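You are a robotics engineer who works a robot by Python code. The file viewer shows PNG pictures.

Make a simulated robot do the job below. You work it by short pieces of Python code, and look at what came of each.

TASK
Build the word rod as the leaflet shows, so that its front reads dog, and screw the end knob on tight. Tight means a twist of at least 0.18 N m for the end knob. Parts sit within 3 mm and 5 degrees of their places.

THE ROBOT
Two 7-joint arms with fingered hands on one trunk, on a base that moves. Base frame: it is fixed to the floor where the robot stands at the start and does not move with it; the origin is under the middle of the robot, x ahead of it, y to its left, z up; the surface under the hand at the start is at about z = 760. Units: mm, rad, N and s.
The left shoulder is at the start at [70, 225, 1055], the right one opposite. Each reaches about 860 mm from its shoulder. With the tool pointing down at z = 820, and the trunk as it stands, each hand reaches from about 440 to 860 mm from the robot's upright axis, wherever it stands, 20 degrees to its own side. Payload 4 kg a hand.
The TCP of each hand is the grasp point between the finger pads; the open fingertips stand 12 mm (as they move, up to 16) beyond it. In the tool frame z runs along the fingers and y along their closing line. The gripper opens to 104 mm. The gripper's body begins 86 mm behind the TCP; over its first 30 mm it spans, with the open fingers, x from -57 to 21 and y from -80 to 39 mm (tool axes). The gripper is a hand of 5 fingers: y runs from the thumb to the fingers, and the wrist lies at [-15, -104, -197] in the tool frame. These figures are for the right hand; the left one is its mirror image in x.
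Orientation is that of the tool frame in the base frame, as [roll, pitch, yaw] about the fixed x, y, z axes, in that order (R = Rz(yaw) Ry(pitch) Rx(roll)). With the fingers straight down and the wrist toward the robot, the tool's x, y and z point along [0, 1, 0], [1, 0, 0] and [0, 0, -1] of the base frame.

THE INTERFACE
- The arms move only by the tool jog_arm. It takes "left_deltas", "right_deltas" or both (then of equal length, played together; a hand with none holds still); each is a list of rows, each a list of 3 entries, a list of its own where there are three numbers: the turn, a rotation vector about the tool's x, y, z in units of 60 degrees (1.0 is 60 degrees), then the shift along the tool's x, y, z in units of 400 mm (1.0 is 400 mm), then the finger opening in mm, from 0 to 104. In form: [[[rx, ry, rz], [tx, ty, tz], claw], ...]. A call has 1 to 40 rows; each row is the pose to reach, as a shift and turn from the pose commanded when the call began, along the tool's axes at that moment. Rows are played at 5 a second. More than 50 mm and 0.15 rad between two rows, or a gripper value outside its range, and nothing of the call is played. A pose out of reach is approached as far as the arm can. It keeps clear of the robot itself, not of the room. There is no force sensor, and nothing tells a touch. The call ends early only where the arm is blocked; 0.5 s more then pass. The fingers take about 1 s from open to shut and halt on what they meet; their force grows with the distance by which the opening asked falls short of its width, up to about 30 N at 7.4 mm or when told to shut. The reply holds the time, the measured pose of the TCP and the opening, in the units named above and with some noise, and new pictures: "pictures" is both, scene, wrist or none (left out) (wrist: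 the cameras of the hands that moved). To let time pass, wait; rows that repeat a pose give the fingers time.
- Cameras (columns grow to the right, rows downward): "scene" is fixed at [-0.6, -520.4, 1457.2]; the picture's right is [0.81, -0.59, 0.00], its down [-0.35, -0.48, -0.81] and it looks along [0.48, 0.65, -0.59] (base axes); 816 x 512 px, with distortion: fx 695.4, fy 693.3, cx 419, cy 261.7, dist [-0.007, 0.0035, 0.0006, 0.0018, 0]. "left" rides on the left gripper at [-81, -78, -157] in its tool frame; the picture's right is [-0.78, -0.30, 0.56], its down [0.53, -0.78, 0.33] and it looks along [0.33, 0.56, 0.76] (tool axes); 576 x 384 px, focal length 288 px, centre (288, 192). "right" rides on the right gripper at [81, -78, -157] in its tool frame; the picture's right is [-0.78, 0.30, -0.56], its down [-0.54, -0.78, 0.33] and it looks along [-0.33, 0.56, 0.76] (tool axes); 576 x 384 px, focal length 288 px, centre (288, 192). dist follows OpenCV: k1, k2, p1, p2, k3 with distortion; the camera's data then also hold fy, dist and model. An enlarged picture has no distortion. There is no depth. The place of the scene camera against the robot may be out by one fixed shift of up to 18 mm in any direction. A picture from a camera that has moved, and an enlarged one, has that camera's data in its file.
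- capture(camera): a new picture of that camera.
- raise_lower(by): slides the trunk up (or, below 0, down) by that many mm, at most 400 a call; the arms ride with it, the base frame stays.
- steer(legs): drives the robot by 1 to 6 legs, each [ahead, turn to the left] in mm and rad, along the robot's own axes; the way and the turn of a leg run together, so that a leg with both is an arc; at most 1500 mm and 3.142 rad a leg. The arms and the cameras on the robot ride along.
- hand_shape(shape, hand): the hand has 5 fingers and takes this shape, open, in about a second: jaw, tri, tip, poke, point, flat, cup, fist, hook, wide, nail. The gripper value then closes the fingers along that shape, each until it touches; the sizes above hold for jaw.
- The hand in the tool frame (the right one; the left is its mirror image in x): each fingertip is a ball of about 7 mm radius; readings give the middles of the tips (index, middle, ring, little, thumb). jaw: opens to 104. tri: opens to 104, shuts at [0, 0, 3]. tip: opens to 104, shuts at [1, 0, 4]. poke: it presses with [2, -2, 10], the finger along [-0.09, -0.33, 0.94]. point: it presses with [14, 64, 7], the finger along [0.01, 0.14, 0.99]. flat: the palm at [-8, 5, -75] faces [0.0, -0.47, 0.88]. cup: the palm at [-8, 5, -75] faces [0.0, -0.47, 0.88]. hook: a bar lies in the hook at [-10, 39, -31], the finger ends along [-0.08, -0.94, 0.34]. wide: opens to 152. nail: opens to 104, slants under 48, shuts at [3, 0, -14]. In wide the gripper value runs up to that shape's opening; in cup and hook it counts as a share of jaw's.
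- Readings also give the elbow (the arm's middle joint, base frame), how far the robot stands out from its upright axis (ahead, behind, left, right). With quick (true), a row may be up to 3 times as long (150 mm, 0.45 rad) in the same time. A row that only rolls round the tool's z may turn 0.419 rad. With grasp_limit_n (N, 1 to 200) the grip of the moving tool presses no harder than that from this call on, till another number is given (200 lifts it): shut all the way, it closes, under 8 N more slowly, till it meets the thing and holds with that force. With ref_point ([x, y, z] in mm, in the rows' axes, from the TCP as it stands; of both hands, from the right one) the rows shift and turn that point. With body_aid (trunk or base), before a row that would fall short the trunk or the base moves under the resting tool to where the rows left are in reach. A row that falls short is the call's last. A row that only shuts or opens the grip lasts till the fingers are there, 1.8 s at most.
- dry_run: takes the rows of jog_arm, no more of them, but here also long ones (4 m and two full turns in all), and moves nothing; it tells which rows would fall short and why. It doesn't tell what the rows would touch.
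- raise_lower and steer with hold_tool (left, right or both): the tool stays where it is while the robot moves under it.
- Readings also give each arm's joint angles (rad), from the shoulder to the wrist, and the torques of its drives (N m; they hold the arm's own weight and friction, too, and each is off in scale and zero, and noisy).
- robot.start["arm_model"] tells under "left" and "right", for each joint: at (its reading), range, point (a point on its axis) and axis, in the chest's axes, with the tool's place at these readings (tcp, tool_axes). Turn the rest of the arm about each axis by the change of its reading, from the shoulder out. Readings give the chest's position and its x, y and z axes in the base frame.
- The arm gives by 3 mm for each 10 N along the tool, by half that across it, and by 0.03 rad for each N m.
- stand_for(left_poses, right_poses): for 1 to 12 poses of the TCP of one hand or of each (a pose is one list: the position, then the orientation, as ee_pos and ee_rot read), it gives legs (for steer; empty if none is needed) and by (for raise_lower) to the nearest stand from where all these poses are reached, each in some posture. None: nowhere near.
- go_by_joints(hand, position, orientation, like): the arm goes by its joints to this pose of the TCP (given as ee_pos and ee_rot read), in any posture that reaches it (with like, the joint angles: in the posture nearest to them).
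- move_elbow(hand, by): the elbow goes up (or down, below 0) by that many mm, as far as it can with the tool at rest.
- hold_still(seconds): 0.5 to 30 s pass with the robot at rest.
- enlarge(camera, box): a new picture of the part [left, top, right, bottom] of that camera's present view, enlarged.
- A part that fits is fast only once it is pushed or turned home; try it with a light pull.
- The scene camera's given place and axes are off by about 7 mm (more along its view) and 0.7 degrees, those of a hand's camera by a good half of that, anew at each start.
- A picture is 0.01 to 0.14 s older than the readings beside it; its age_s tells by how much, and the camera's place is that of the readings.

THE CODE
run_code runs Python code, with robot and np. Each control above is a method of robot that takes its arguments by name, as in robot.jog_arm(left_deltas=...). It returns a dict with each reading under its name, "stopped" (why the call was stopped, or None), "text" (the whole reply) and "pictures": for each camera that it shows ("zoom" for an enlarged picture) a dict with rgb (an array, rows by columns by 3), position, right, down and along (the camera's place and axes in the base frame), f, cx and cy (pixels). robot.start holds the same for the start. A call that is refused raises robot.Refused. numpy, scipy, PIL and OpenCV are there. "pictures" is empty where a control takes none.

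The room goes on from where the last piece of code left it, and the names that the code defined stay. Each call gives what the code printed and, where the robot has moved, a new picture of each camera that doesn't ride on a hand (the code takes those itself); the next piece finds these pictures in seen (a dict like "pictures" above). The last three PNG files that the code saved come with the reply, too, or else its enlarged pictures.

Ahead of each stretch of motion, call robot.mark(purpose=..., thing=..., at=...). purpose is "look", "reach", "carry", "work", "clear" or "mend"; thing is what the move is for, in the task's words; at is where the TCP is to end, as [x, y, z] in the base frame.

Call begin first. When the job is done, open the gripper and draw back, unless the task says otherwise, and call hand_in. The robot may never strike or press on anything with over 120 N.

Request:
begin()

```text
The code runs in /workdir/runs/start0.
time_s: 0.0
left_ee_pos: [482.7, 149.9, 1036.2]
left_ee_rot: [-3.142, -0.001, 1.571]
left_gripper_width: 103.7
left_shape: jaw
left_fingertips: [[-6.4, 58.2, 2.3], [11.0, 59.1, 3.5], [28.3, 60.2, 0.4], [43.6, 57.4, -18.7], [0.1, -59.7, 2.4]]
left_joint angles: [1.504, 0.653, -0.852, 2.072, 1.164, -2.011, 1.124]
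left_joint torques: [16.19, -0.31, 7.95, 1.05, -0.38, 0.41, 0.13]
left_elbow: [344.1, 412.8, 1049.1]
right_ee_pos: [481.2, -228.1, 1068.8]
right_ee_rot: [-3.141, -0.001, 1.57]
right_gripper_width: 103.7
right_shape: jaw
right_fingertips: [[6.1, 58.9, 3.6], [-11.1, 58.5, 4.5], [-28.6, 59.5, -0.4], [-43.1, 57.6, -19.4], [-0.6, -58.5, 2.7]]
right_joint angles: [1.606, 0.89, -0.853, 2.028, 1.318, -1.92, 0.958]
right_joint torques: [18.5, 0.03, 4.92, -1.31, -0.48, 0.45, 0.03]
right_elbow: [287.6, -472.7, 1076.1]
trunk travel left (down, up): [-550.0, 390.0]
robot x, y, heading: [-1.6, -1.4, -0.002]
stands out: [558.0, 270.0, 491.0, 551.0]
chest position: [0.2, 0.6, 1054.6]
chest axes: [[1.0, 0.0, -0.0002], [0.0, 1.0, 0.0], [0.0002, 0.0, 1.0]]
at 0 s; pictures: scene
```

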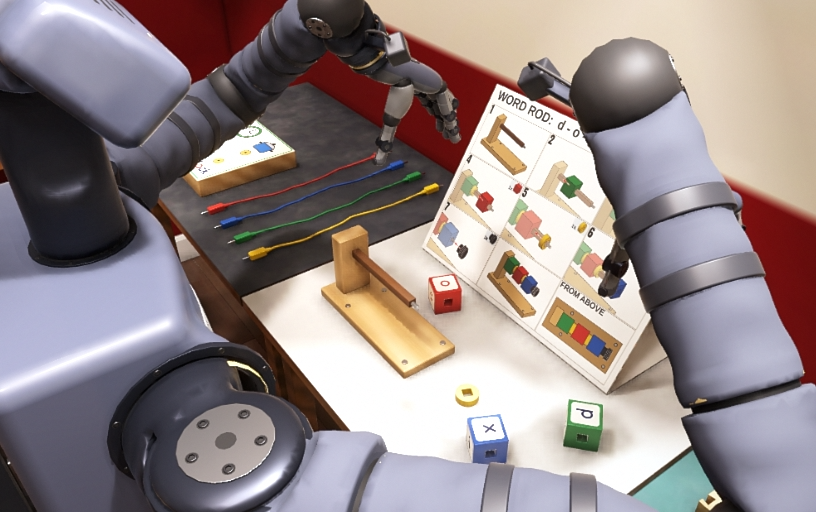

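```python
from PIL import Image
import json
print(robot.start.keys())
print(robot.start['arm_model'])
def sv(p,name):
    Image.fromarray(p['rgb']).save(name)
r=robot.capture(camera='left'); pl=r['pictures']['left']; sv(pl,'l.png')
r=robot.capture(camera='right'); pr=r['pictures']['right']; sv(pr,'r.png')
r=robot.enlarge(camera='scene',box=[410,70,680,400]); sv(r['pictures']['zoom'],'z.png')
print({k:v for k,v in pl.items() if k!='rgb'})
print({k:v for k,v in pr.items() if k!='rgb'})
print({k:v for k,v in r['pictures']['zoom'].items() if k!='rgb'}, r['pictures']['zoom']['rgb'].shape)
```

```text
dict_keys(['stopped', 'text', 'time_s', 'left_ee_pos', 'left_ee_rot', 'left_gripper_width', 'left_shape', 'left_fingertips', 'left_joint angles', 'left_joint torques', 'left_elbow', 'right_ee_pos', 'right_ee_rot', 'right_gripper_width', 'right_shape', 'right_fingertips', 'right_joint angles', 'right_joint torques', 'right_elbow', 'trunk travel left (down, up)', 'robot x, y, heading', 'stands out', 'chest position', 'chest axes', 'pictures', 'arm_model'])
{'left': {'at': [1.50535, 0.65206, -0.85224, 2.07258, 1.16361, -2.0101, 1.12452], 'range': [[-1.15192, 2.96706], [-0.40143, 2.56563], [-2.56563, 2.56563], [0.03491, 2.51327], [-2.86234, 2.86234], [-2.00713, 2.00713], [-3.00197, 3.00197]], 'point': [[69.8, 155.0, 0.1], [69.8, 225.0, 0.1], [148.3, 285.1, -5.1], [341.5, 413.3, -4.5], [365.8, 337.2, 57.6], [377.5, 165.1, 178.8], [410.6, 165.1, 134.9]], 'axis': [[0.0, -1.0, 0.0], [0.0652, 0.0, 0.9979], [-0.7931, -0.6069, 0.0519], [0.3495, -0.5232, -0.7772], [-0.0558, 0.8164, -0.5747], [-0.7203, -0.4315, -0.5431], [-0.602, 0.0, 0.7985]], 'slides': [False, False, False, False, False, False, False], 'tcp': [482.0, 150.1, -18.4], 'tool_axes': [[0.0001, 1.0, 0.0], [1.0, -0.0001, 0.0002],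 [0.0002, 0.0, -1.0]]}, 'right': {'at': [1.60535, 0.88959, -0.85364, 2.02772, 1.3179, -1.91899, 0.95836], 'range': [[-1.15192, 2.96706], [-0.40143, 2.56563], [-2.56563, 2.56563], [0.03491, 2.51327], [-2.86234, 2.86234], [-2.00713, 2.00713], [-3.00197, 3.00197]], 'point': [[69.8, -155.0, 0.1], [69.8, -225.0, 0.1], [132.1, -301.9, 2.3], [288.7, -471.8, 20.9], [327.5, -405.3, 86.6], [375.4, -243.3, 212.6], [408.5, -243.3, 168.7]], 'axis': [[0.0, -1.0, 0.0], [0.0348, 0.0, -0.9994], [0.6294, -0.7768, 0.0219], [-0.5364, -0.4138, 0.7355], [0.2269, 0.7687, 0.598], [0.6528, -0.5757, 0.4923], [0.6019, -0.0004, -0.7986]], 'slides': [False, False, False, False, False, False, False], 'tcp': [479.8, -228.3, 15.4], 'tool_axes': [[0.0011, 1.0, 0.0003], [1.0, -0.0011, 0.0001], [0.0001, 0.0003, -1.0]]}}
{'position': array([ 403.6,   68.7, 1195.1]), 'right': array([-0.2956, -0.7764, -0.5566]), 'down': array([-0.7775,  0.5341, -0.332 ]), 'along': array([ 0.555 ,  0.3346, -0.7615]), 'f': 288.2, 'cx': 288.0, 'cy': 192.0, 'age_s': 0.117}
{'position': array([ 401.7, -146.7, 1226.8]), 'right': array([ 0.2946, -0.7768,  0.5566]), 'down': array([-0.7782, -0.5331, -0.3321]), 'along': array([ 0.5547, -0.3353, -0.7615]), 'f': 288.2, 'cx': 288.0, 'cy': 192.0, 'age_s': 0.124}
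{'position': array([-6.0000e-01, -5.2040e+02,  1.4572e+03]), 'right': array([ 0.8084, -0.5886,  0.    ]), 'down': array([-0.3464, -0.4758, -0.8085]), 'along': array([ 0.4759,  0.6536, -0.5885]), 'f': 1070.8, 'cx': 214.2, 'cy': 296.3, 'age_s': 0.116} (510, 816, 3)
at 0 s; pictures: l.png, r.png, z.png
```

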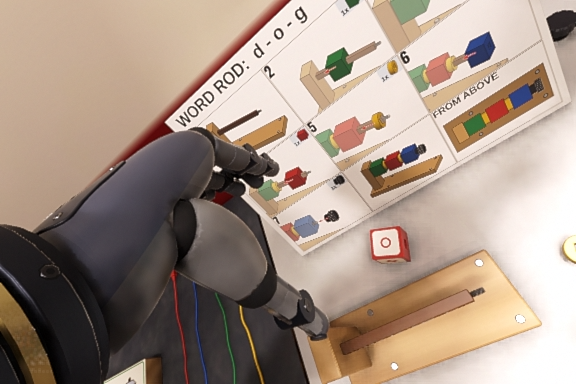

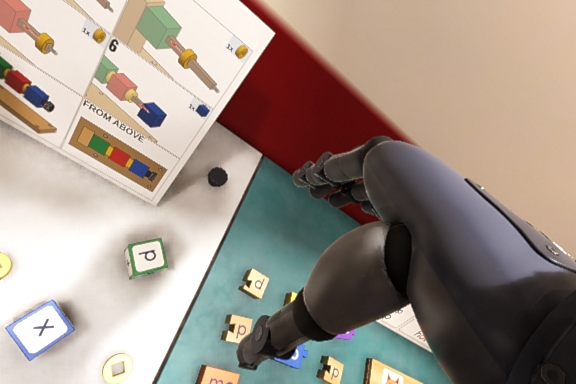

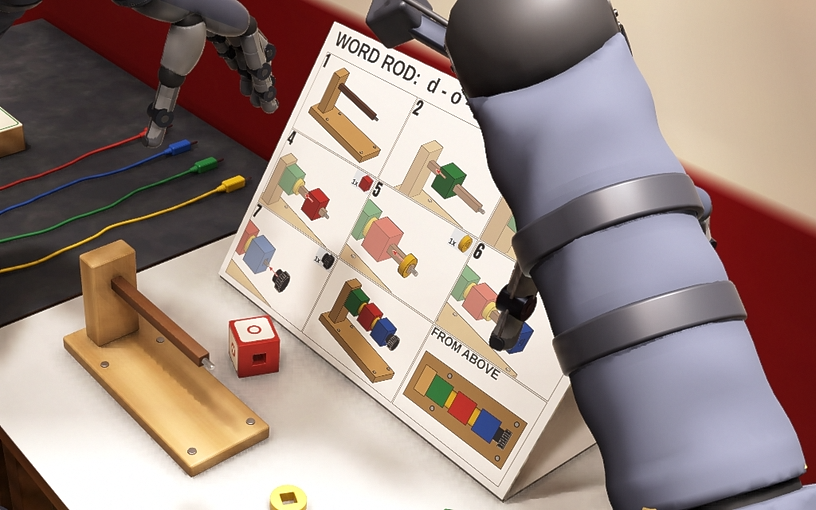

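```python
def zoom(cam,box,name=None):
    r=robot.enlarge(camera=cam,box=box); p=r['pictures']['zoom']
    if name: sv(p,name)
    return p
z1=zoom('scene',[440,365,620,475],'a.png')
z2=zoom('scene',[310,215,490,385],'b.png')
z3=zoom('right',[0,210,200,384],'c.png')
```

```text
at 0 s; pictures: a.png, b.png, c.png
```

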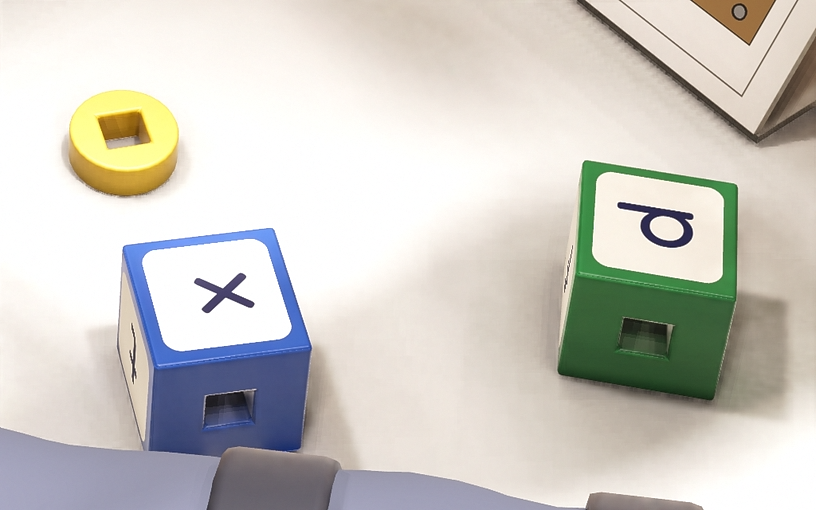

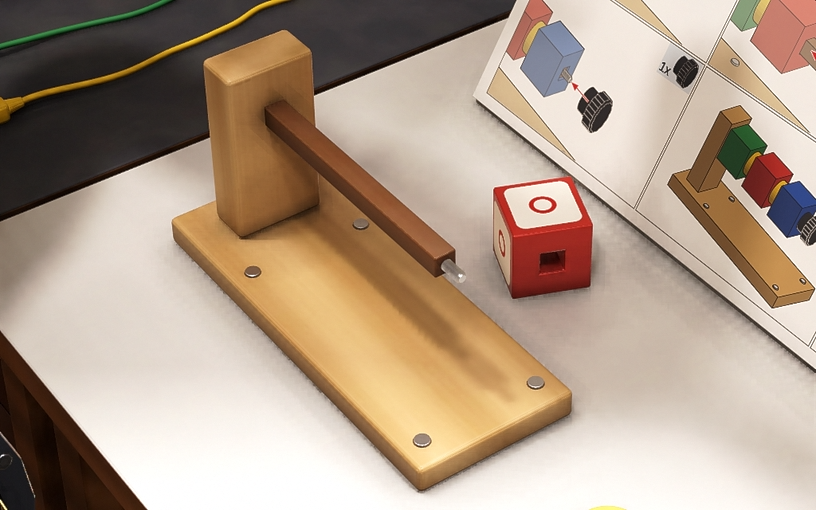

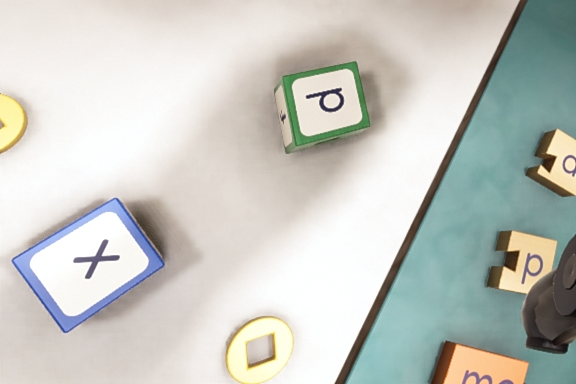

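```python
z4=zoom('left',[240,0,576,260],'a.png')
z5=zoom('right',[0,0,290,210],'b.png')
z6=zoom('left',[300,200,576,384],'c.png')
```

```text
at 0 s; pictures: a.png, b.png, c.png
```

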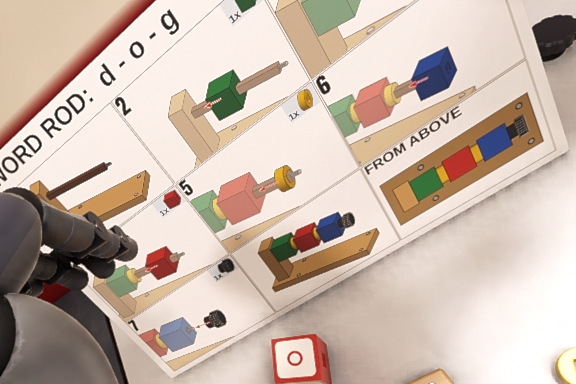

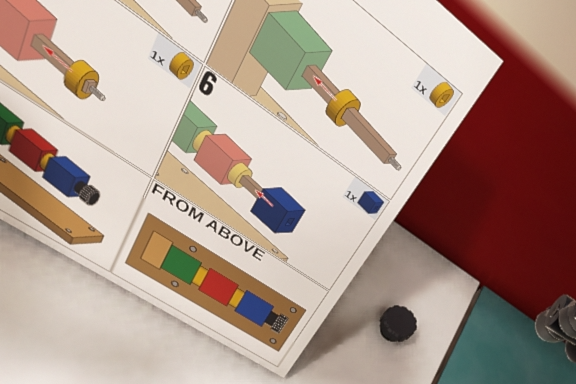

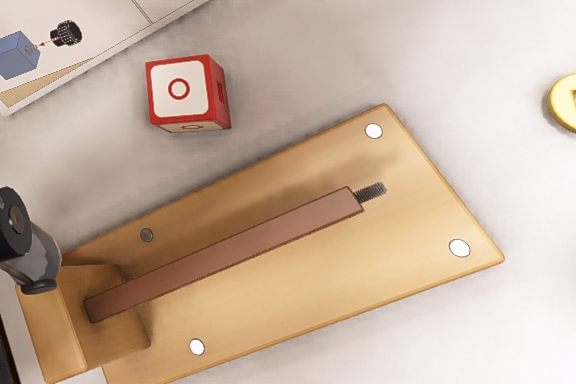

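```python
za=zoom('scene',[450,400,530,470],'a.png')
zb=zoom('scene',[545,390,625,460],'b.png')
zc=zoom('scene',[405,260,485,325],'c.png')
```

```text
at 0 s; pictures: a.png, b.png, c.png
```

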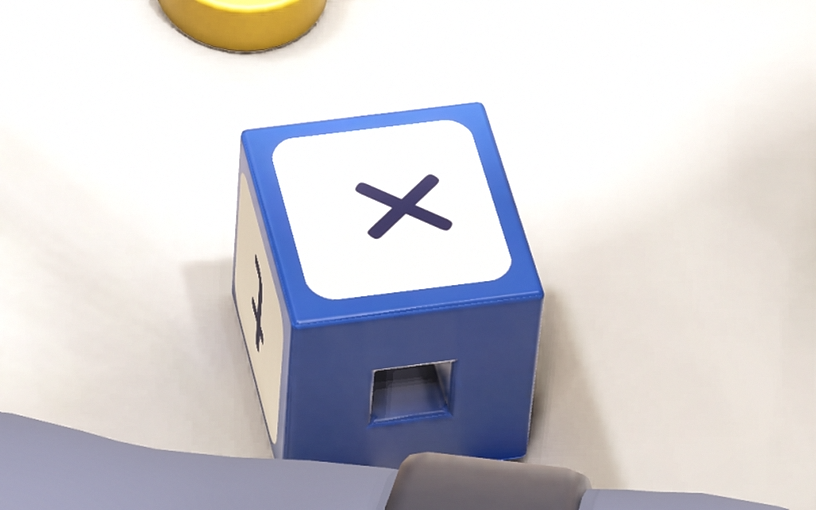

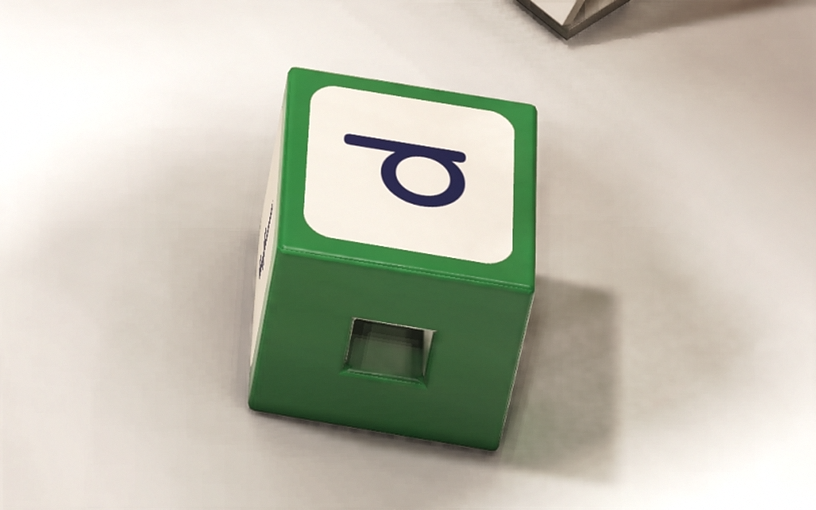

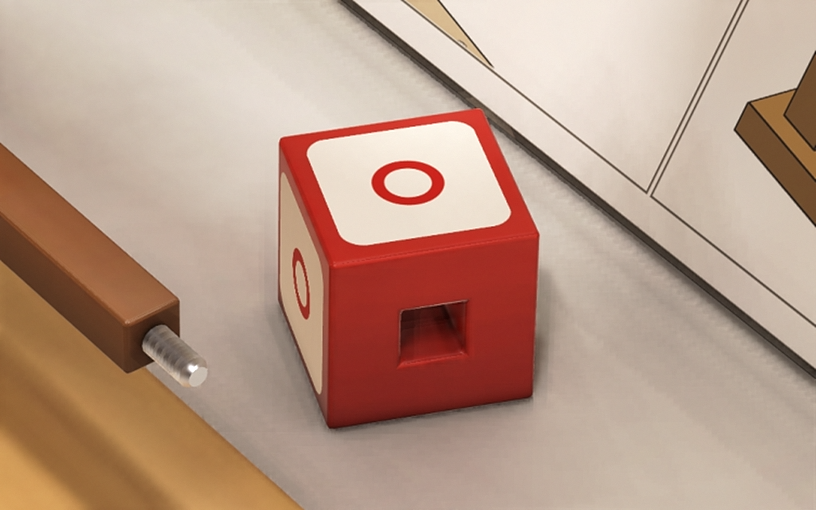

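```python
zd=zoom('right',[100,225,196,289],'a.png')
ze=zoom('right',[0,296,96,364],'b.png')
zf=zoom('left',[345,215,441,279],'c.png')
```

```text
at 0 s; pictures: a.png, b.png, c.png
```

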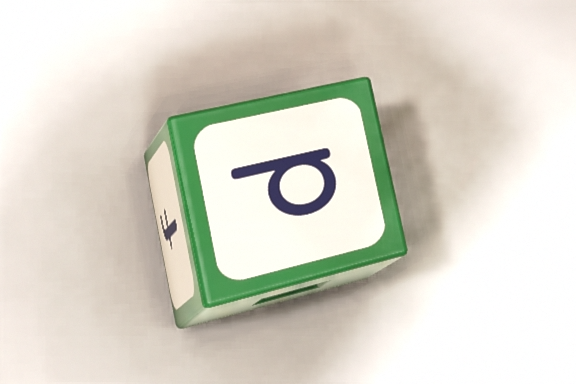

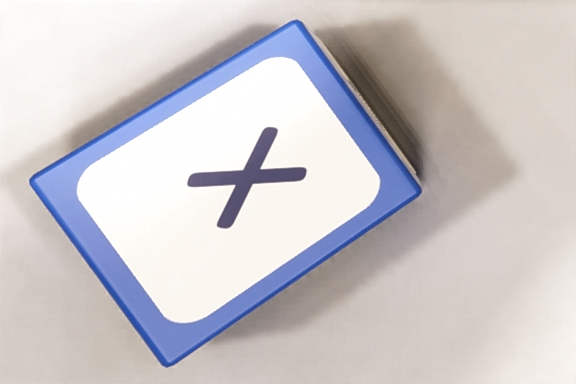

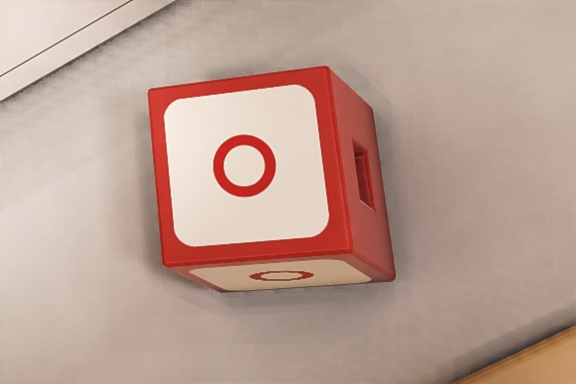

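```python
zg=zoom('right',[170,145,266,209],'a.png')
zh=zoom('scene',[470,235,640,385],'b.png')
zi=zoom('scene',[415,180,535,285],'c.png')
```

```text
at 0 s; pictures: a.png, b.png, c.png
```

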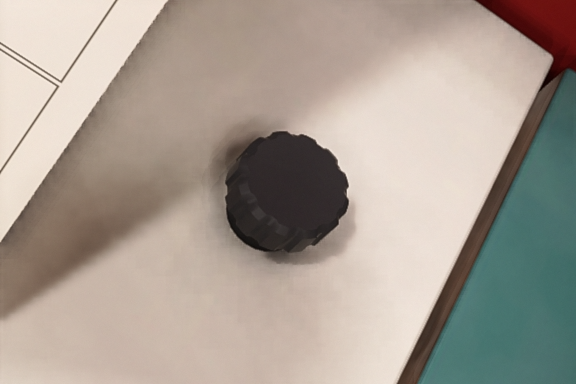

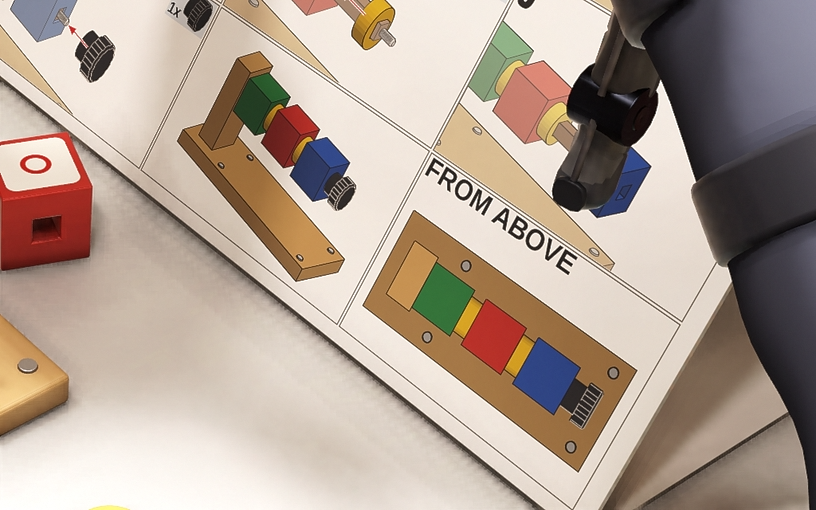

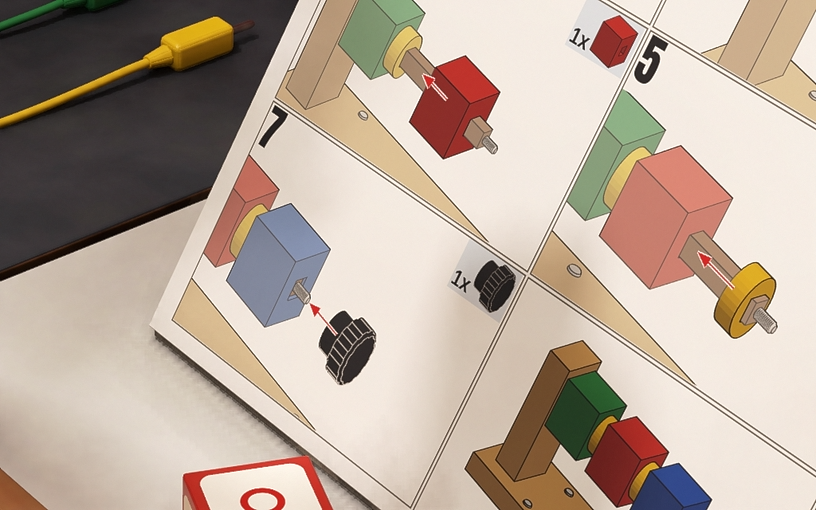

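```python
import cv2
from scipy.spatial.transform import Rotation as Rot
from scipy.optimize import least_squares
np.set_printoptions(precision=2,suppress=True,linewidth=150)
def ray(p,u,v):
    d=np.array(p['along'])+np.array(p['right'])*(u-p['cx'])/p['f']+np.array(p['down'])*(v-p['cy'])/p.get('fy',p['f'])
    return np.array(p['position'],float),d/np.linalg.norm(d)
def onz(p,u,v,z):
    o,d=ray(p,u,v); return o+d*(z-o[2])/d[2]
def proj(p,X):
    X=np.atleast_2d(X)-np.array(p['position'])
    z=X@np.array(p['along'])
    return np.stack([p['cx']+p['f']*(X@np.array(p['right']))/z,p['cy']+p.get('fy',p['f'])*(X@np.array(p['down']))/z],1)
def tri(*obs):
    A=np.zeros((3,3));b=np.zeros(3);rs=[]
    for p,u,v in obs:
        o,d=ray(p,u,v);M=np.eye(3)-np.outer(d,d);A+=M;b+=M@o;rs.append((o,M))
    X=np.linalg.solve(A,b)
    return X,[round(float(np.linalg.norm(M@(X-o))),1) for o,M in rs]
G=[((290,67),(168,117)),((537,104),(370,77)),((534,291),(408,254)),((275,251),(204,307))]
for a,b in G: print('G',tri((zb,*a),(zd,*b)))
B=[((241,130),(29,181)),((482,101),(297,19)),((544,295),(422,191)),((293,328),(167,368))]
for a,b in B: print('B',tri((za,*a),(ze,*b)))
Rr=[((279,138),(148,90)),((484,109),(329,66)),((540,233),(353,251)),((331,265),(163,266))]
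for a,b in Rr: print('R?',tri((zc,*a),(zf,*b)))
Rr=[((279,138),(163,266)),((484,109),(148,90)),((540,233),(329,66)),((331,265),(353,251))]
for a,b in Rr: print('R',tri((zc,*a),(zf,*b)))
S=[((252,271),(197,347)),((361,224),(146,235)),((536,382),(373,131)),((422,440),(459,248)),((461,278),(385,187))]
for a,b in S: print('S',tri((z2,*a),(z6,*b)))
```

```text
G (array([ 493.97, -148.9 ,  817.13]), [2.6, 2.6])
G (array([ 520.77, -179.39,  817.33]), [2.9, 2.9])
G (array([ 490.7 , -206.03,  816.51]), [2.8, 2.8])
G (array([ 463.82, -175.3 ,  816.08]), [2.4, 2.4])
B (array([374.49, -99.23, 818.32]), [1.9, 1.9])
B (array([ 410.47, -117.62,  818.04]), [2.2, 2.2])
B (array([ 392.27, -153.08,  816.88]), [2.2, 2.2])
B (array([ 356.14, -134.59,  816.8 ]), [2.0, 2.0])
R? (array([529.61, 149.61, 813.46]), [20.7, 20.7])
R? (array([520.87, 102.95, 845.82]), [2.6, 2.6])
R? (array([514.13, 109.95, 811.42]), [18.9, 18.9])
R? (array([530.13, 168.51, 760.42]), [2.3, 2.3])
R (array([513.93, 159.51, 806.51]), [1.1, 1.1])
R (array([551.95, 143.56, 806.46]), [0.5, 0.5])
R (array([536.05, 105.81, 806.75]), [0.7, 0.7])
R (array([498.27, 121.65, 806.43]), [1.3, 1.3])
S (array([393.47, 201.72, 780.57]), [2.0, 2.0])
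S (array([459.43, 201.59, 780.78]), [1.4, 1.4])
S (array([460.28,  52.87, 779.71]), [1.2, 1.2])
S (array([394.39,  52.79, 779.08]), [1.8, 1.8])
S (array([426.59,  66.  , 851.95]), [2.0, 2.0])
at 0 s; pictures: none, as the robot has not moved
```

```python
def rect(p,quad,n=300):
    H=cv2.getPerspectiveTransform(np.float32(quad),np.float32([[0,0],[n,0],[n,n],[0,n]]))
    return cv2.warpPerspective(p['rgb'],H,(n,n),flags=cv2.INTER_CUBIC)
# faces seen from outside, with world-up up
g1=rect(zd,[(168,117),(204,307),(178,328),(144,155)])
g2=rect(zb,[(290,67),(275,251),(248,408),(264,226)])
b1=rect(za,[(241,130),(293,328),(281,490),(232,291)])
gt=rect(zb,[(275,251),(290,67),(537,104),(534,291)])
bt=rect(za,[(293,328),(241,130),(482,101),(544,295)])
rt=rect(zc,[(331,265),(279,138),(484,109),(540,233)])
r1=rect(zc,[(279,138),(331,265),(329,428),(278,300)])
b2=rect(ze,[(422,191),(297,19),(310,25),(424,175)])
Image.fromarray(np.vstack([np.hstack([g1,g2,b1,b2]),np.hstack([gt,bt,rt,r1])])).save('a.png')
zj=zoom('right',[116,240,146,280],'b.png')
zk=zoom('scene',[555,405,585,455],'c.png')
```

```text
at 0 s; pictures: a.png, b.png, c.png
```

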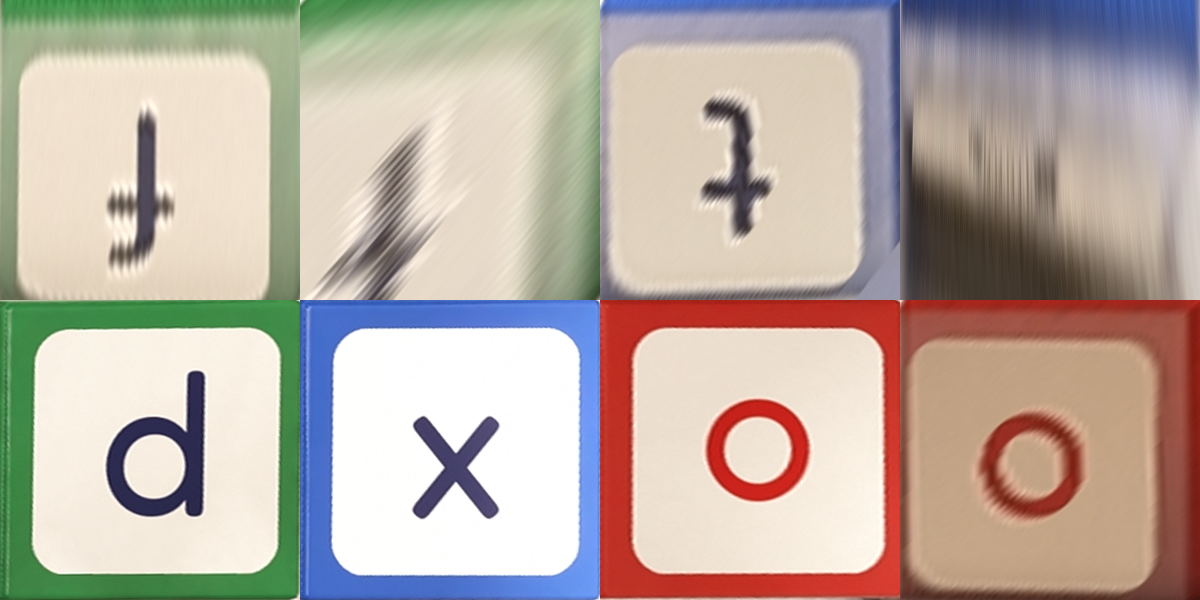

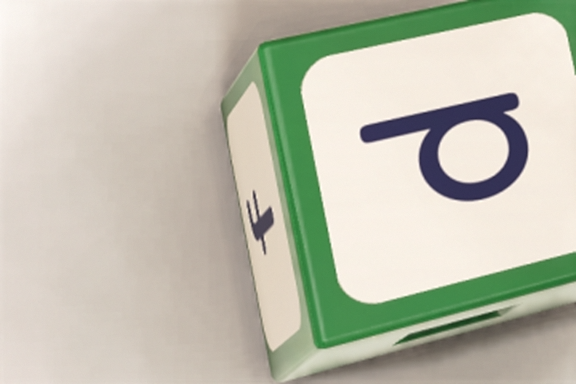

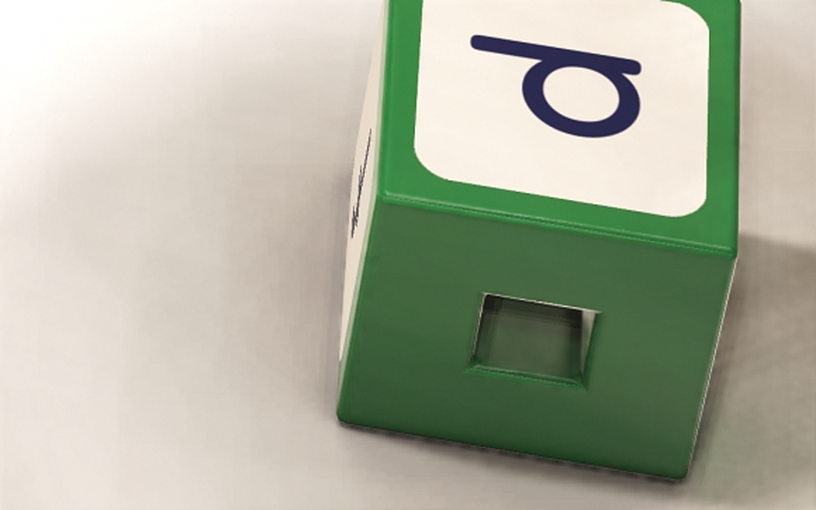

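```python
ps=zoom('scene',[0,0,816,512])
print({k:v for k,v in ps.items() if k!='rgb'},ps['rgb'].shape)
p0=robot.start['pictures']['scene']
print({k:v for k,v in p0.items() if k!='rgb'})
for n,(u,v) in dict(tablecorner=(243,297),frontedge=(345,430),leafL=(422,250),leafR=(607,393),tabR=(630,494),tabR2=(690,447)).items():
    print(n,onz(p0,u,v,768))
print('leaf topL',tri((p0,498,84),(pl,165,122)))
print('leaf botL',tri((p0,422,250),(pl,302,256)))
print('leaf botR',tri((p0,607,393),(pr,156,205)))
print('leaf topR', onz(pr,275,33,1000))
print('spacer1',onz(z1,123,127,783),'spacer2',onz(z3,260,349,783))
print('knob',onz(zg,293,183,797),onz(zg,349,198,797)-onz(zg,237,170,797))
print('table far R corner',onz(pr,263,153,775), onz(pr,155,383,775))
for n,(u,v) in dict(c1=(421,471),c2=(572,393),c3=(172,222)).items(): print(n,onz(z2,u,v,779))
print('rod tip top corners',tri((z2,456,251),(z6,349,186)),tri((z2,436,261),(z6,363,210)))
print('rod root top corners',tri((z2,283,100),(z6,84,301)),tri((z2,265,108),(z6,92,323)))
import time; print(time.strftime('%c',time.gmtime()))
rs=[robot.capture(camera='left') for i in range(10)]
print(np.std([r['left_ee_pos'] for r in rs],0),np.std([np.abs(r['left_ee_rot']) for r in rs],0)*1000,np.std([r['left_joint torques'] for r in rs],0))
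print(np.std([r['pictures']['left']['position'] for r in rs],0))
print(rs[0]['left_ee_pos'],rs[0]['left_ee_rot'])
```

```text
{'position': array([  -0.6, -520.4, 1457.2]), 'right': array([ 0.81, -0.59,  0.  ]), 'down': array([-0.35, -0.48, -0.81]), 'along': array([ 0.48,  0.65, -0.59]), 'f': 687.2, 'cx': 420.1, 'cy': 260.9, 'age_s': 0.116} (510, 816, 3)
{'position': array([  -0.6, -520.4, 1457.2]), 'right': array([ 0.81, -0.59,  0.  ]), 'down': array([-0.35, -0.48, -0.81]), 'along': array([ 0.48,  0.65, -0.59]), 'f': 695.4, 'cx': 419.0, 'cy': 261.7, 'fy': 693.3, 'dist': array([-0.01,  0.  ,  0.  ,  0.  ,  0.  ]), 'model': 'radial', 'age_s': 0.116}
tablecorner [277.05 331.54 768.  ]
frontedge [267.95   7.18 768.  ]
leafL [581.15 269.79 768.  ]
leafR [ 583.8  -144.62  768.  ]
tabR [ 484.68 -267.32  768.  ]
tabR2 [ 597.6  -265.95  768.  ]
leaf topL (array([ 732.14,  271.03, 1029.66]), [1.8, 1.8])
leaf botL (array([588.66, 278.75, 759.92]), [0.7, 0.7])
leaf botR (array([ 570.53, -150.03,  780.44]), [2.8, 2.8])
leaf topR [ 766.58 -149.01 1000.  ]
spacer1 [424.45 -43.43 783.  ] spacer2 [ 369.1  -216.14  783.  ]
knob [ 661.   -204.75  797.  ] [ 12.25 -30.96   0.  ]
table far R corner [ 776.48 -262.35  775.  ] [ 366.32 -267.13  775.  ]
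c1 [381.05  37.76 779.  ]
c2 [468.75  37.83 779.  ]
c3 [380.13 264.36 779.  ]
rod tip top corners (array([432.44,  78.44, 856.69]), [1.7, 1.7]) (array([421.64,  79.16, 855.45]), [1.6, 1.6])
rod root top corners (array([431.45, 224.9 , 857.94]), [2.2, 2.2]) (array([420.77, 225.2 , 857.25]), [2.0, 2.0])
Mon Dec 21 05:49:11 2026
Traceback (most recent call last):
  File "code9", line 20, in <module>
    print(np.std([r['left_ee_pos'] for r in rs],0),np.std([np.abs(r['left_ee_rot']) for r in rs],0)*1000,np.std([r['left_joint torques'] for r in rs],0))
                  ~^^^^^^^^^^^^^^^
KeyError: 'left_ee_pos'
at 0 s; pictures: 022_zoom.png
```

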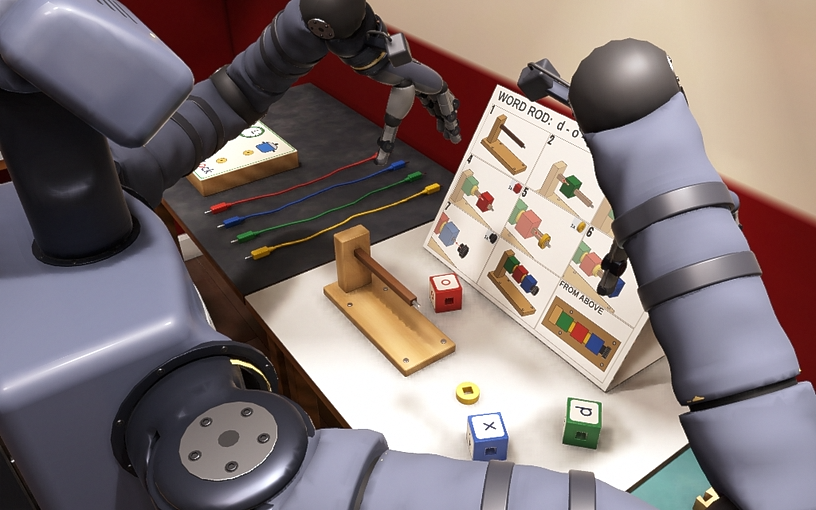

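```python
print(rs[0].keys()); print(rs[0]['text'])
print(np.array([r['pictures']['left']['position'] for r in rs]))
np.set_printoptions(precision=4)
print(np.array([r['pictures']['left']['along'] for r in rs]))
np.set_printoptions(precision=2)
print([m for m in dir(robot) if not m.startswith('_')])
AM=robot.start['arm_model']
def fk(hand,q,chest=np.array([0.2,0.6,1054.6]),full=False):
    m=AM[hand]; R=np.eye(3); t=np.zeros(3); pts=[]; axs=[]
    for i in range(7):
        a=np.array(m['axis'][i]);a=a/np.linalg.norm(a);p=np.array(m['point'][i])
        pts.append(R@p+t+chest); axs.append(R@a)
        Ri=Rot.from_rotvec(a*(q[i]-m['at'][i])).as_matrix()
        t=R@(p-Ri@p)+t; R=R@Ri
    P=R@np.array(m['tcp'])+t+chest; RR=R@np.array(m['tool_axes']).T
    return (P,RR,np.array(pts),np.array(axs)) if full else (P,RR)
for h in ['left','right']:
    P,RR,pts,axs=fk(h,robot.start[h+'_joint angles'],full=True); print(P,RR,pts,sep='\n')
    print(np.linalg.norm(pts[3]-pts[1]),np.linalg.norm(pts[5]-pts[3]),RR.T@(pts[5]-P),RR.T@axs[6])
r=robot.dry_run(left_deltas=[[[0,0,0],[0,0,0.2],100]]); print(r)
```

```text
dict_keys(['stopped', 'text', 'taken', 'pictures'])
taken
[[ 403.6   68.7 1195.1]
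 [ 403.6   68.7 1195.1]
 [ 403.6   68.7 1195.1]
 [ 403.6   68.7 1195.1]
 [ 403.6   68.7 1195.1]
 [ 403.6   68.7 1195.1]
 [ 403.6   68.7 1195.1]
 [ 403.6   68.7 1195.1]
 [ 403.6   68.7 1195.1]
 [ 403.6   68.7 1195.1]]
[[ 0.555   0.3346 -0.7615]
 [ 0.555   0.3346 -0.7615]
 [ 0.555   0.3346 -0.7615]
 [ 0.555   0.3346 -0.7615]
 [ 0.555   0.3346 -0.7615]
 [ 0.555   0.3346 -0.7615]
 [ 0.555   0.3346 -0.7615]
 [ 0.555   0.3346 -0.7615]
 [ 0.555   0.3346 -0.7615]
 [ 0.555   0.3346 -0.7615]]
['Refused', 'start']
[ 482.22  151.32 1035.64]
[[-0.  1. -0.]
 [ 1.  0.  0.]
 [ 0. -0. -1.]]
[[  70.    155.6  1054.7 ]
 [  70.    225.6  1054.7 ]
 [ 148.44  285.77 1049.4 ]
 [ 341.52  414.16 1049.75]
 [ 366.02  338.11 1111.84]
 [ 378.14  166.07 1233.08]
 [ 411.14  166.14 1189.1 ]]
330.6039014884052 310.6414830062806 [  14.99 -104.46 -197.22] [-0.  -0.6 -0.8]
[ 479.8  -228.01 1070.37]
[[ 0.  1.  0.]
 [ 1. -0. -0.]
 [-0.  0. -1.]]
[[  70.   -154.4  1054.7 ]
 [  70.   -224.4  1054.7 ]
 [ 132.27 -301.33 1056.94]
 [ 288.78 -471.3  1075.65]
 [ 327.51 -404.82 1141.41]
 [ 375.28 -242.86 1267.52]
 [ 408.41 -242.9  1223.64]]
330.545141716236 310.60912695585506 [ -15.06 -104.36 -197.21] [0.  0.6 0.8]
{'stopped': None, 'text': 'every row is in reach\nleft fingertips at the last pose, as now bent (base frame): [[540.0, 144.0, 953.0], [541.0, 161.0, 952.0], [542.0, 178.0, 956.0], [539.0, 193.0, 975.0], [423.0, 150.0, 954.0]]', 'every row is in reach': '', 'left fingertips at the last pose, as now bent (base frame)': [[540.0, 144.0, 953.0], [541.0, 161.0, 952.0], [542.0, 178.0, 956.0], [539.0, 193.0, 975.0], [423.0, 150.0, 954.0]], 'pictures': {}}
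at 0 s; pictures: scene
```

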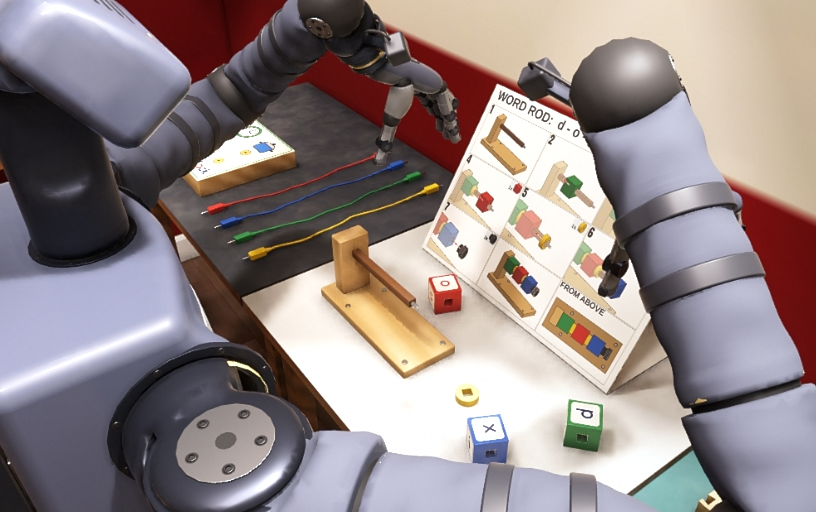

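```python
for h in ['left','right']:
    P,RR,pts,axs=fk(h,np.zeros(7),chest=np.zeros(3),full=True); print(h,P,RR,pts,axs,sep='\n')
```

```text
left
[  34.69  210.04 -860.28]
[[ 0.   0.8 -0.6]
 [ 1.  -0.   0. ]
 [-0.  -0.6 -0.8]]
[[  69.8   155.      0.1 ]
 [  69.8   225.      0.1 ]
 [  69.75  225.03  -98.9 ]
 [  89.83  225.06 -329.9 ]
 [  69.8   225.03 -429.08]
 [  69.92  225.03 -639.9 ]
 [  69.93  225.03 -694.88]]
[[ 0. -1.  0.]
 [ 1.  0.  0.]
 [-0. -0.  1.]
 [-0. -1. -0.]
 [-0. -0.  1.]
 [-0. -1. -0.]
 [-0. -0.  1.]]
right
[  34.6  -210.02 -860.12]
[[-0.   0.8 -0.6]
 [ 1.  -0.  -0. ]
 [-0.  -0.6 -0.8]]
[[  69.8  -155.      0.1 ]
 [  69.8  -225.      0.1 ]
 [  69.86 -225.    -98.89]
 [  89.91 -224.99 -329.83]
 [  69.91 -224.98 -429.05]
 [  69.89 -225.03 -639.8 ]
 [  69.92 -225.03 -694.78]]
[[ 0. -1.  0.]
 [-1.  0. -0.]
 [ 0.  0. -1.]
 [ 0. -1.  0.]
 [ 0. -0. -1.]
 [ 0. -1.  0.]
 [ 0. -0. -1.]]
at 0 s; pictures: none, as the robot has not moved
```

```python
def Rx(a): c,s=np.cos(a),np.sin(a); return np.array([[1,0,0],[0,c,-s],[0,s,c]])
def Ry(a): c,s=np.cos(a),np.sin(a); return np.array([[c,0,s],[0,1,0],[-s,0,c]])
def Rz(a): c,s=np.cos(a),np.sin(a); return np.array([[c,-s,0],[s,c,0],[0,0,1]])
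D=np.radians
R0=np.array([[0,.7986,-.6018],[1,0,0],[0,-.6018,-.7986]])
RNG=np.array(AM['left']['range'])
def unit(v): v=np.array(v,float); return v/np.linalg.norm(v)
def frame(y,z):
    z=unit(z); y=unit(np.array(y,float)-z*(np.array(y,float)@z)); return np.stack([np.cross(y,z),y,z],1)
def wrist(hand,P,R): return np.array(P)+R@np.array([15 if hand=='left' else -15,-104.4,-197.2])
def iks(hand,P,R,cz=1054.6,cx=0,cy=0,n=72):
    s=1 if hand=='left' else -1
    S=np.array([70+cx,225*s+cy,cz]); W=wrist(hand,P,R); d=W-S; L=np.linalg.norm(d)
    a=np.hypot(20,330);b=np.hypot(20,310)
    c=(L*L-a*a-b*b)/(2*a*b)
    if abs(c)>1: return []
    q4=np.arccos(c)+np.arctan2(20,330)+np.arctan2(20,310)
    E0=np.array([20,0,-330.]); W0=E0+Ry(-q4)@np.array([-20,0,-310.])
    Ra=Rot.align_vectors([d],[W0])[0].as_matrix(); out=[]
    for psi in np.linspace(0,2*np.pi,n,endpoint=False):
        R3=Rot.from_rotvec(d/L*psi).as_matrix()@Ra
        e=Rot.from_matrix(R3).as_euler('YXZ')
        for e_ in (e,np.array([e[0]+np.pi,np.pi-e[1],e[2]+np.pi])):
            w=lambda x:(x+np.pi)%(2*np.pi)-np.pi
            q123=[w(-e_[0]),w(s*e_[1]),w(s*e_[2])]
            if any(q123[i]<RNG[i,0] or q123[i]>RNG[i,1] for i in range(3)): continue
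            M=(R3@Ry(-q4)).T@R@R0.T
            f=Rot.from_matrix(M).as_euler('ZYZ')
            for f_ in (f,np.array([f[0]+np.pi,-f[1],f[2]+np.pi])):
                q=np.array(q123+[q4,w(s*f_[0]),-f_[1],w(s*f_[2])])
                m=np.minimum(q-RNG[:,0],RNG[:,1]-q).min()
                out.append((m,q,S+R3@E0,W))
    return out
def bodyclear(E,W,cz,cx=0):
    # crude: trunk box x<130,|y|<170, below cz+60 ; head above
    best=1e9
    for t in np.linspace(0,1,6):
        p=E+(W-E)*t
        dx=max(p[0]-cx-130,0);dy=max(abs(p[1])-170,0)
        best=min(best,np.hypot(dx,dy)-55)
    return best
def best(hand,P,R,cz=1054.6,cx=0,branch=None):
    o=[x for x in iks(hand,P,R,cz,cx) if x[2][2]>850 and bodyclear(x[2],x[3],cz,cx)>10 and (branch is None or x[1][5]*branch>0)]
    if not o: return None
    return max(o,key=lambda x:x[0])
Rdown=frame([1,0,0],[0,0,-1])
o=min(iks('left',robot.start['left_ee_pos'],Rdown,n=360),key=lambda x:np.abs(x[1]-robot.start['left_joint angles']).sum()); print(o)
o=min(iks('right',robot.start['right_ee_pos'],Rdown,n=360),key=lambda x:np.abs(x[1]-robot.start['right_joint angles']).sum()); print(o)
T={'gpickL':('left',[492,-177,790],frame([.66,-.75,0],[0,0,-1])),
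'gplaceL0':('left',[426,40,848],frame([0,0,-1],[1,0,0])),
'gplaceL1':('left',[426,205,848],frame([0,0,-1],[1,0,0])),
'gpickR':('right',[492,-177,790],frame([.66,-.75,0],[0,0,-1])),
'gplaceR0':('right',[426,40,848],frame([0,0,-1],[1,0,0])),
'gplaceR1':('right',[426,205,848],frame([0,0,-1],[1,0,0])),
'rpickR':('right',[525,133,790],frame([.92,-.39,0],[0,0,-1])),
'rplaceR0':('right',[426,40,848],Rdown),
'rplaceR1':('right',[426,153,848],Rdown),
'splaceR0':('right',[426,50,848],frame([1,0,0],[0,.82,-.57])),
'splaceR1':('right',[426,180,848],frame([1,0,0],[0,.82,-.57])),
'kpick':('right',[661,-205,785],Rdown),
'k0':('right',[426,62,848],frame([1,0,0],[0,1,0])),
'k90':('right',[426,62,848],frame([0,0,-1],[0,1,0])),
'k150':('right',[426,62,848],frame([-.87,0,-.5],[0,1,0])),
}
import warnings; warnings.filterwarnings('ignore')
for cx in (0,-100):
  for cz in (1055,1200,1300,1400):
    print('--',cx,cz)
    for k,(h,P,R) in T.items():
        b=best(h,P,R,cz,cx)
        print(k,None if b is None else (round(b[0],2),b[1],b[2].round()))
```

```text
ckR (np.float64(0.09), array([ 0.85, -0.31, -1.57,  0.76,  0.24, -1.33,  1.78]), array([ 300., -104., 1096.]))
rplaceR0 (np.float64(0.57), array([ 1.12,  0.17, -1.95,  1.77,  0.38, -1.44,  1.92]), array([ 363., -264., 1151.]))
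rplaceR1 (np.float64(0.3), array([ 0.75, -0.1 , -1.54,  1.43,  0.11, -1.54,  1.54]), array([ 294., -171., 1063.]))
splaceR0 (np.float64(0.78), array([ 0.41,  0.57, -1.3 ,  1.73, -0.3 , -0.38,  2.15]), array([ 191., -387., 1038.]))
splaceR1 (np.float64(0.63), array([ 0.58,  0.23, -1.52,  1.52, -0.4 , -0.57,  2.37]), array([ 249., -282., 1028.]))
kpick (np.float64(0.88), array([ 0.99,  0.47, -1.57,  1.  ,  0.62, -0.62,  1.04]), array([ 323., -358., 1134.]))
k0 (np.float64(0.85), array([ 0.5 ,  0.45, -1.58,  1.28,  1.03,  0.68,  1.26]), array([ 217., -350., 1031.]))
k90 (np.float64(0.94), array([ 0.77,  0.54, -1.57,  1.5 ,  1.81, -0.45,  1.97]), array([ 275., -378., 1090.]))
k150 (np.float64(0.69), array([ 0.83,  0.29, -1.54,  0.91, -0.67,  1.26, -0.93]), array([ 309., -300., 1084.]))
-- 0 1400
gpickL (np.float64(0.09), array([ 0.73, -0.31, -1.6 ,  0.43,  0.77, -0.34,  0.25]), array([ 275.,  106., 1170.]))
gplaceL0 (np.float64(0.68), array([ 0.33,  0.28, -1.55,  1.4 , -0.64, -1.19, -1.32]), array([ 175.,  296., 1094.]))
gplaceL1 (np.float64(0.92), array([-0.13,  0.55, -0.86,  1.59, -0.84, -0.72, -1.57]), array([  45.,  384., 1111.]))
gpickR (np.float64(0.71), array([ 0.84,  0.35, -1.83,  1.22,  0.38, -1.28,  2.3 ]), array([ 302., -321., 1185.]))
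gplaceR0 (np.float64(0.45), array([ 0.38,  0.04, -1.63,  1.2 , -0.58, -1.25, -1.3 ]), array([ 190., -220., 1092.]))
gplaceR1 None
rpickR None
rplaceR0 (np.float64(0.59), array([ 0.63,  0.19, -1.59,  1.47, -0.02, -1.28,  1.6 ]), array([ 264., -267., 1135.]))
rplaceR1 (np.float64(0.24), array([ 0.6 , -0.16, -1.55,  1.1 , -0.05, -1.26,  1.56]), array([ 253., -151., 1134.]))
splaceR0 (np.float64(0.85), array([ 0.52,  0.44, -1.59,  1.33,  1.96,  0.34,  0.03]), array([ 221., -349., 1133.]))
splaceR1 (np.float64(0.5), array([ 0.51,  0.1 , -1.57,  1.09,  2.19,  0.39, -0.22]), array([ 231., -239., 1112.]))
kpick None
k0 (np.float64(0.52), array([ 0.48,  0.11, -1.82,  0.55, -2.15, -1.04, -1.57]), array([ 219., -244., 1105.]))
k90 (np.float64(0.76), array([ 0.65,  0.36, -1.56,  1.08, -0.92,  0.49, -1.75]), array([ 260., -323., 1148.]))
k150 None
-- -100 1055
gpickL (np.float64(0.35), array([ 1.41, -0.05, -1.55,  1.11,  1.18, -0.92,  0.4 ]), array([ 295.,  188., 1004.]))
gplaceL0 (np.float64(0.37), array([ 1.54,  0.34, -1.9 ,  2.14,  0.47, -1.61, -1.2 ]), array([ 287.,  318., 1037.]))
gplaceL1 (np.float64(0.15), array([ 0.57,  0.85, -0.87,  2.36,  0.19, -1.48, -2.03]), array([105., 463., 869.]))
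gpickR (np.float64(0.51), array([ 1.77,  0.47, -2.05,  1.66,  1.13, -1.47,  2.12]), array([ 269., -358., 1105.]))
gplaceR0 (np.float64(0.44), array([ 1.65,  0.05, -1.97,  1.94,  0.64, -1.57, -1.06]), array([ 300., -222., 1075.]))
gplaceR1 (np.float64(0.04), array([ 1.22, -0.36, -1.6 ,  1.35,  0.31, -1.7 , -1.51]), array([253., -90., 951.]))
rpickR (np.float64(0.12), array([ 1.44, -0.28, -1.6 ,  0.86,  0.82, -1.5 ,  1.6 ]), array([ 279., -114., 1014.]))
rplaceR0 (np.float64(0.62), array([ 1.77,  0.21, -1.82,  1.79,  1.06, -1.36,  1.69]), array([ 291., -276., 1116.]))
rplaceR1 (np.float64(0.3), array([ 1.53, -0.1 , -1.55,  1.45,  0.88, -1.57,  1.55]), array([ 296., -172., 1041.]))
splaceR0 (np.float64(0.52), array([ 1.5 ,  0.65, -1.83,  1.99,  0.31, -0.55,  2.45]), array([ 243., -410., 1030.]))
splaceR1 (np.float64(0.68), array([ 1.25,  0.28, -1.54,  1.77,  0.39, -0.79,  2.2 ]), array([ 276., -298.,  953.]))
kpick (np.float64(0.84), array([ 1.45,  0.44, -1.57,  0.92,  1.14, -0.91,  0.63]), array([ 275., -347., 1017.]))
k0 (np.float64(0.7), array([ 1.16,  0.65, -1.77,  1.82,  1.97,  0.48,  0.78]), array([ 221., -408.,  942.]))
k90 (np.float64(0.85), array([ 1.37,  0.6 , -1.61,  1.66, -1.1 ,  0.68, -0.85]), array([ 247., -395.,  998.]))
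k150 (np.float64(0.7), array([ 1.47,  0.36, -1.87,  1.11, -0.17,  1.3 , -0.71]), array([ 284., -322., 1016.]))
-- -100 1200
gpickL (np.float64(0.26), array([ 1.12, -0.14, -1.54,  0.85,  1.01, -0.72,  0.26]), array([ 263.,  160., 1061.]))
gplaceL0 (np.float64(0.63), array([ 0.28,  0.23, -0.98,  1.88, -0.42, -1.34, -2.1 ]), array([ 71., 285., 891.]))
gplaceL1 (np.float64(0.44), array([-0.08,  0.38, -0.4 ,  2.08, -0.17, -1.04, -2.53]), array([-36., 340., 890.]))
gpickR (np.float64(0.58), array([ 1.39,  0.42, -1.98,  1.46,  0.84, -1.39,  2.17]), array([ 273., -342., 1137.]))
gplaceR0 (np.float64(0.52), array([ 0.56,  0.11, -1.3 ,  1.69, -0.33, -1.48, -1.83]), array([ 149., -244.,  923.]))
gplaceR1 (np.float64(0.02), array([ 0.83, -0.38, -1.59,  1.07, -0.09, -1.45, -1.54]), array([190., -85., 997.]))
rpickR None
rplaceR0 (np.float64(0.61), array([ 1.34,  0.21, -1.78,  1.67,  0.65, -1.36,  1.67]), array([ 287., -275., 1120.]))
rplaceR1 (np.float64(0.29), array([ 1.14, -0.12, -1.55,  1.33,  0.49, -1.47,  1.49]), array([ 265., -167., 1063.]))
splaceR0 (np.float64(0.78), array([ 0.86,  0.59, -1.45,  1.73,  0.16, -0.43,  2.07]), array([ 187., -392., 1016.]))
splaceR1 (np.float64(0.64), array([ 0.97,  0.23, -1.6 ,  1.52,  0.02, -0.57,  2.31]), array([ 239., -282., 1016.]))
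kpick (np.float64(0.53), array([ 1.33,  0.24, -2.02,  0.57,  1.51, -0.52,  0.58]), array([ 284., -286., 1115.]))
k0 (np.float64(0.9), array([ 0.76,  0.5 , -1.56,  1.4 , -1.96, -0.48, -1.84]), array([ 176., -365.,  983.]))
k90 (np.float64(0.9), array([ 1.03,  0.5 , -1.53,  1.41, -1.15,  0.65, -1.15]), array([ 227., -367., 1048.]))
k150 (np.float64(0.57), array([ 1.18,  0.17, -1.86,  0.67, -0.25,  1.44, -0.94]), array([ 271., -261., 1068.]))
-- -100 1300
gpickL None
gplaceL0 (np.float64(0.73), array([ 0.6 ,  0.33, -1.51,  1.59, -0.33, -1.26, -1.52]), array([ 150.,  313., 1037.]))
gplaceL1 (np.float64(0.74), array([-0.05,  0.45, -0.57,  1.78, -0.35, -0.79, -2.22]), array([-28., 359., 998.]))
gpickR (np.float64(0.7), array([ 1.08,  0.35, -1.8 ,  1.18,  0.6 , -1.3 ,  2.09]), array([ 248., -319., 1147.]))
gplaceR0 (np.float64(0.5), array([ 0.65,  0.1 , -1.58,  1.4 , -0.29, -1.31, -1.49]), array([ 169., -238., 1036.]))
gplaceR1 None
rpickR None
rplaceR0 (np.float64(0.59), array([ 0.96,  0.19, -1.59,  1.47,  0.32, -1.29,  1.5 ]), array([ 238., -267., 1112.]))
rplaceR1 (np.float64(0.24), array([ 0.96, -0.16, -1.59,  1.1 ,  0.33, -1.28,  1.49]), array([ 233., -152., 1114.]))
splaceR0 (np.float64(0.88), array([ 0.65,  0.47, -1.37,  1.44, -0.06, -0.22,  2.09]), array([ 157., -358., 1062.]))
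splaceR1 (np.float64(0.54), array([ 0.76,  0.14, -1.53,  1.21, -0.27, -0.35,  2.4 ]), array([ 198., -252., 1062.]))
kpick None
k0 (np.float64(0.69), array([ 0.64,  0.29, -1.55,  0.92,  0.82,  0.7 ,  1.63]), array([ 162., -301., 1042.]))
k90 (np.float64(0.77), array([ 0.89,  0.37, -1.54,  1.09, -0.97,  0.65, -1.51]), array([ 215., -324., 1101.]))
k150 None
-- -100 1400
gpickL None
gplaceL0 (np.float64(0.6), array([ 0.53,  0.2 , -1.58,  1.18, -0.47, -1.03, -1.31]), array([ 135.,  271., 1117.]))
gplaceL1 (np.float64(1.0), array([ 0.46,  0.6 , -1.47,  1.39, -0.56, -0.83, -1.26]), array([  98.,  394., 1147.]))
gpickR (np.float64(0.55), array([ 0.83,  0.14, -1.61,  0.69,  0.39, -1.07,  1.98]), array([ 213., -253., 1178.]))
gplaceR0 (np.float64(0.36), array([ 0.52, -0.04, -1.56,  0.95, -0.48, -1.03, -1.33]), array([ 133., -192., 1114.]))
gplaceR1 None
rpickR None
rplaceR0 (np.float64(0.49), array([ 0.8 ,  0.09, -1.6 ,  1.15,  0.17, -1.06,  1.52]), array([ 206., -236., 1169.]))
rplaceR1 (np.float64(0.1), array([ 0.79, -0.3 , -1.59,  0.67,  0.18, -0.98,  1.49]), array([ 189., -107., 1182.]))
splaceR0 (np.float64(0.7), array([ 0.65,  0.3 , -1.55,  0.99,  1.35,  0.19,  0.75]), array([ 166., -303., 1145.]))
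splaceR1 (np.float64(0.33), array([ 0.67, -0.07, -1.59,  0.66, -1.57, -0.2 , -2.58]), array([ 173., -182., 1142.]))
kpick None
k0 None
k90 (np.float64(0.38), array([ 0.88,  0.03, -2.13,  0.41,  0.05,  0.79, -2.19]), array([ 219., -217., 1182.]))
k150 None
at 0 s; pictures: none, as the robot has not moved
```

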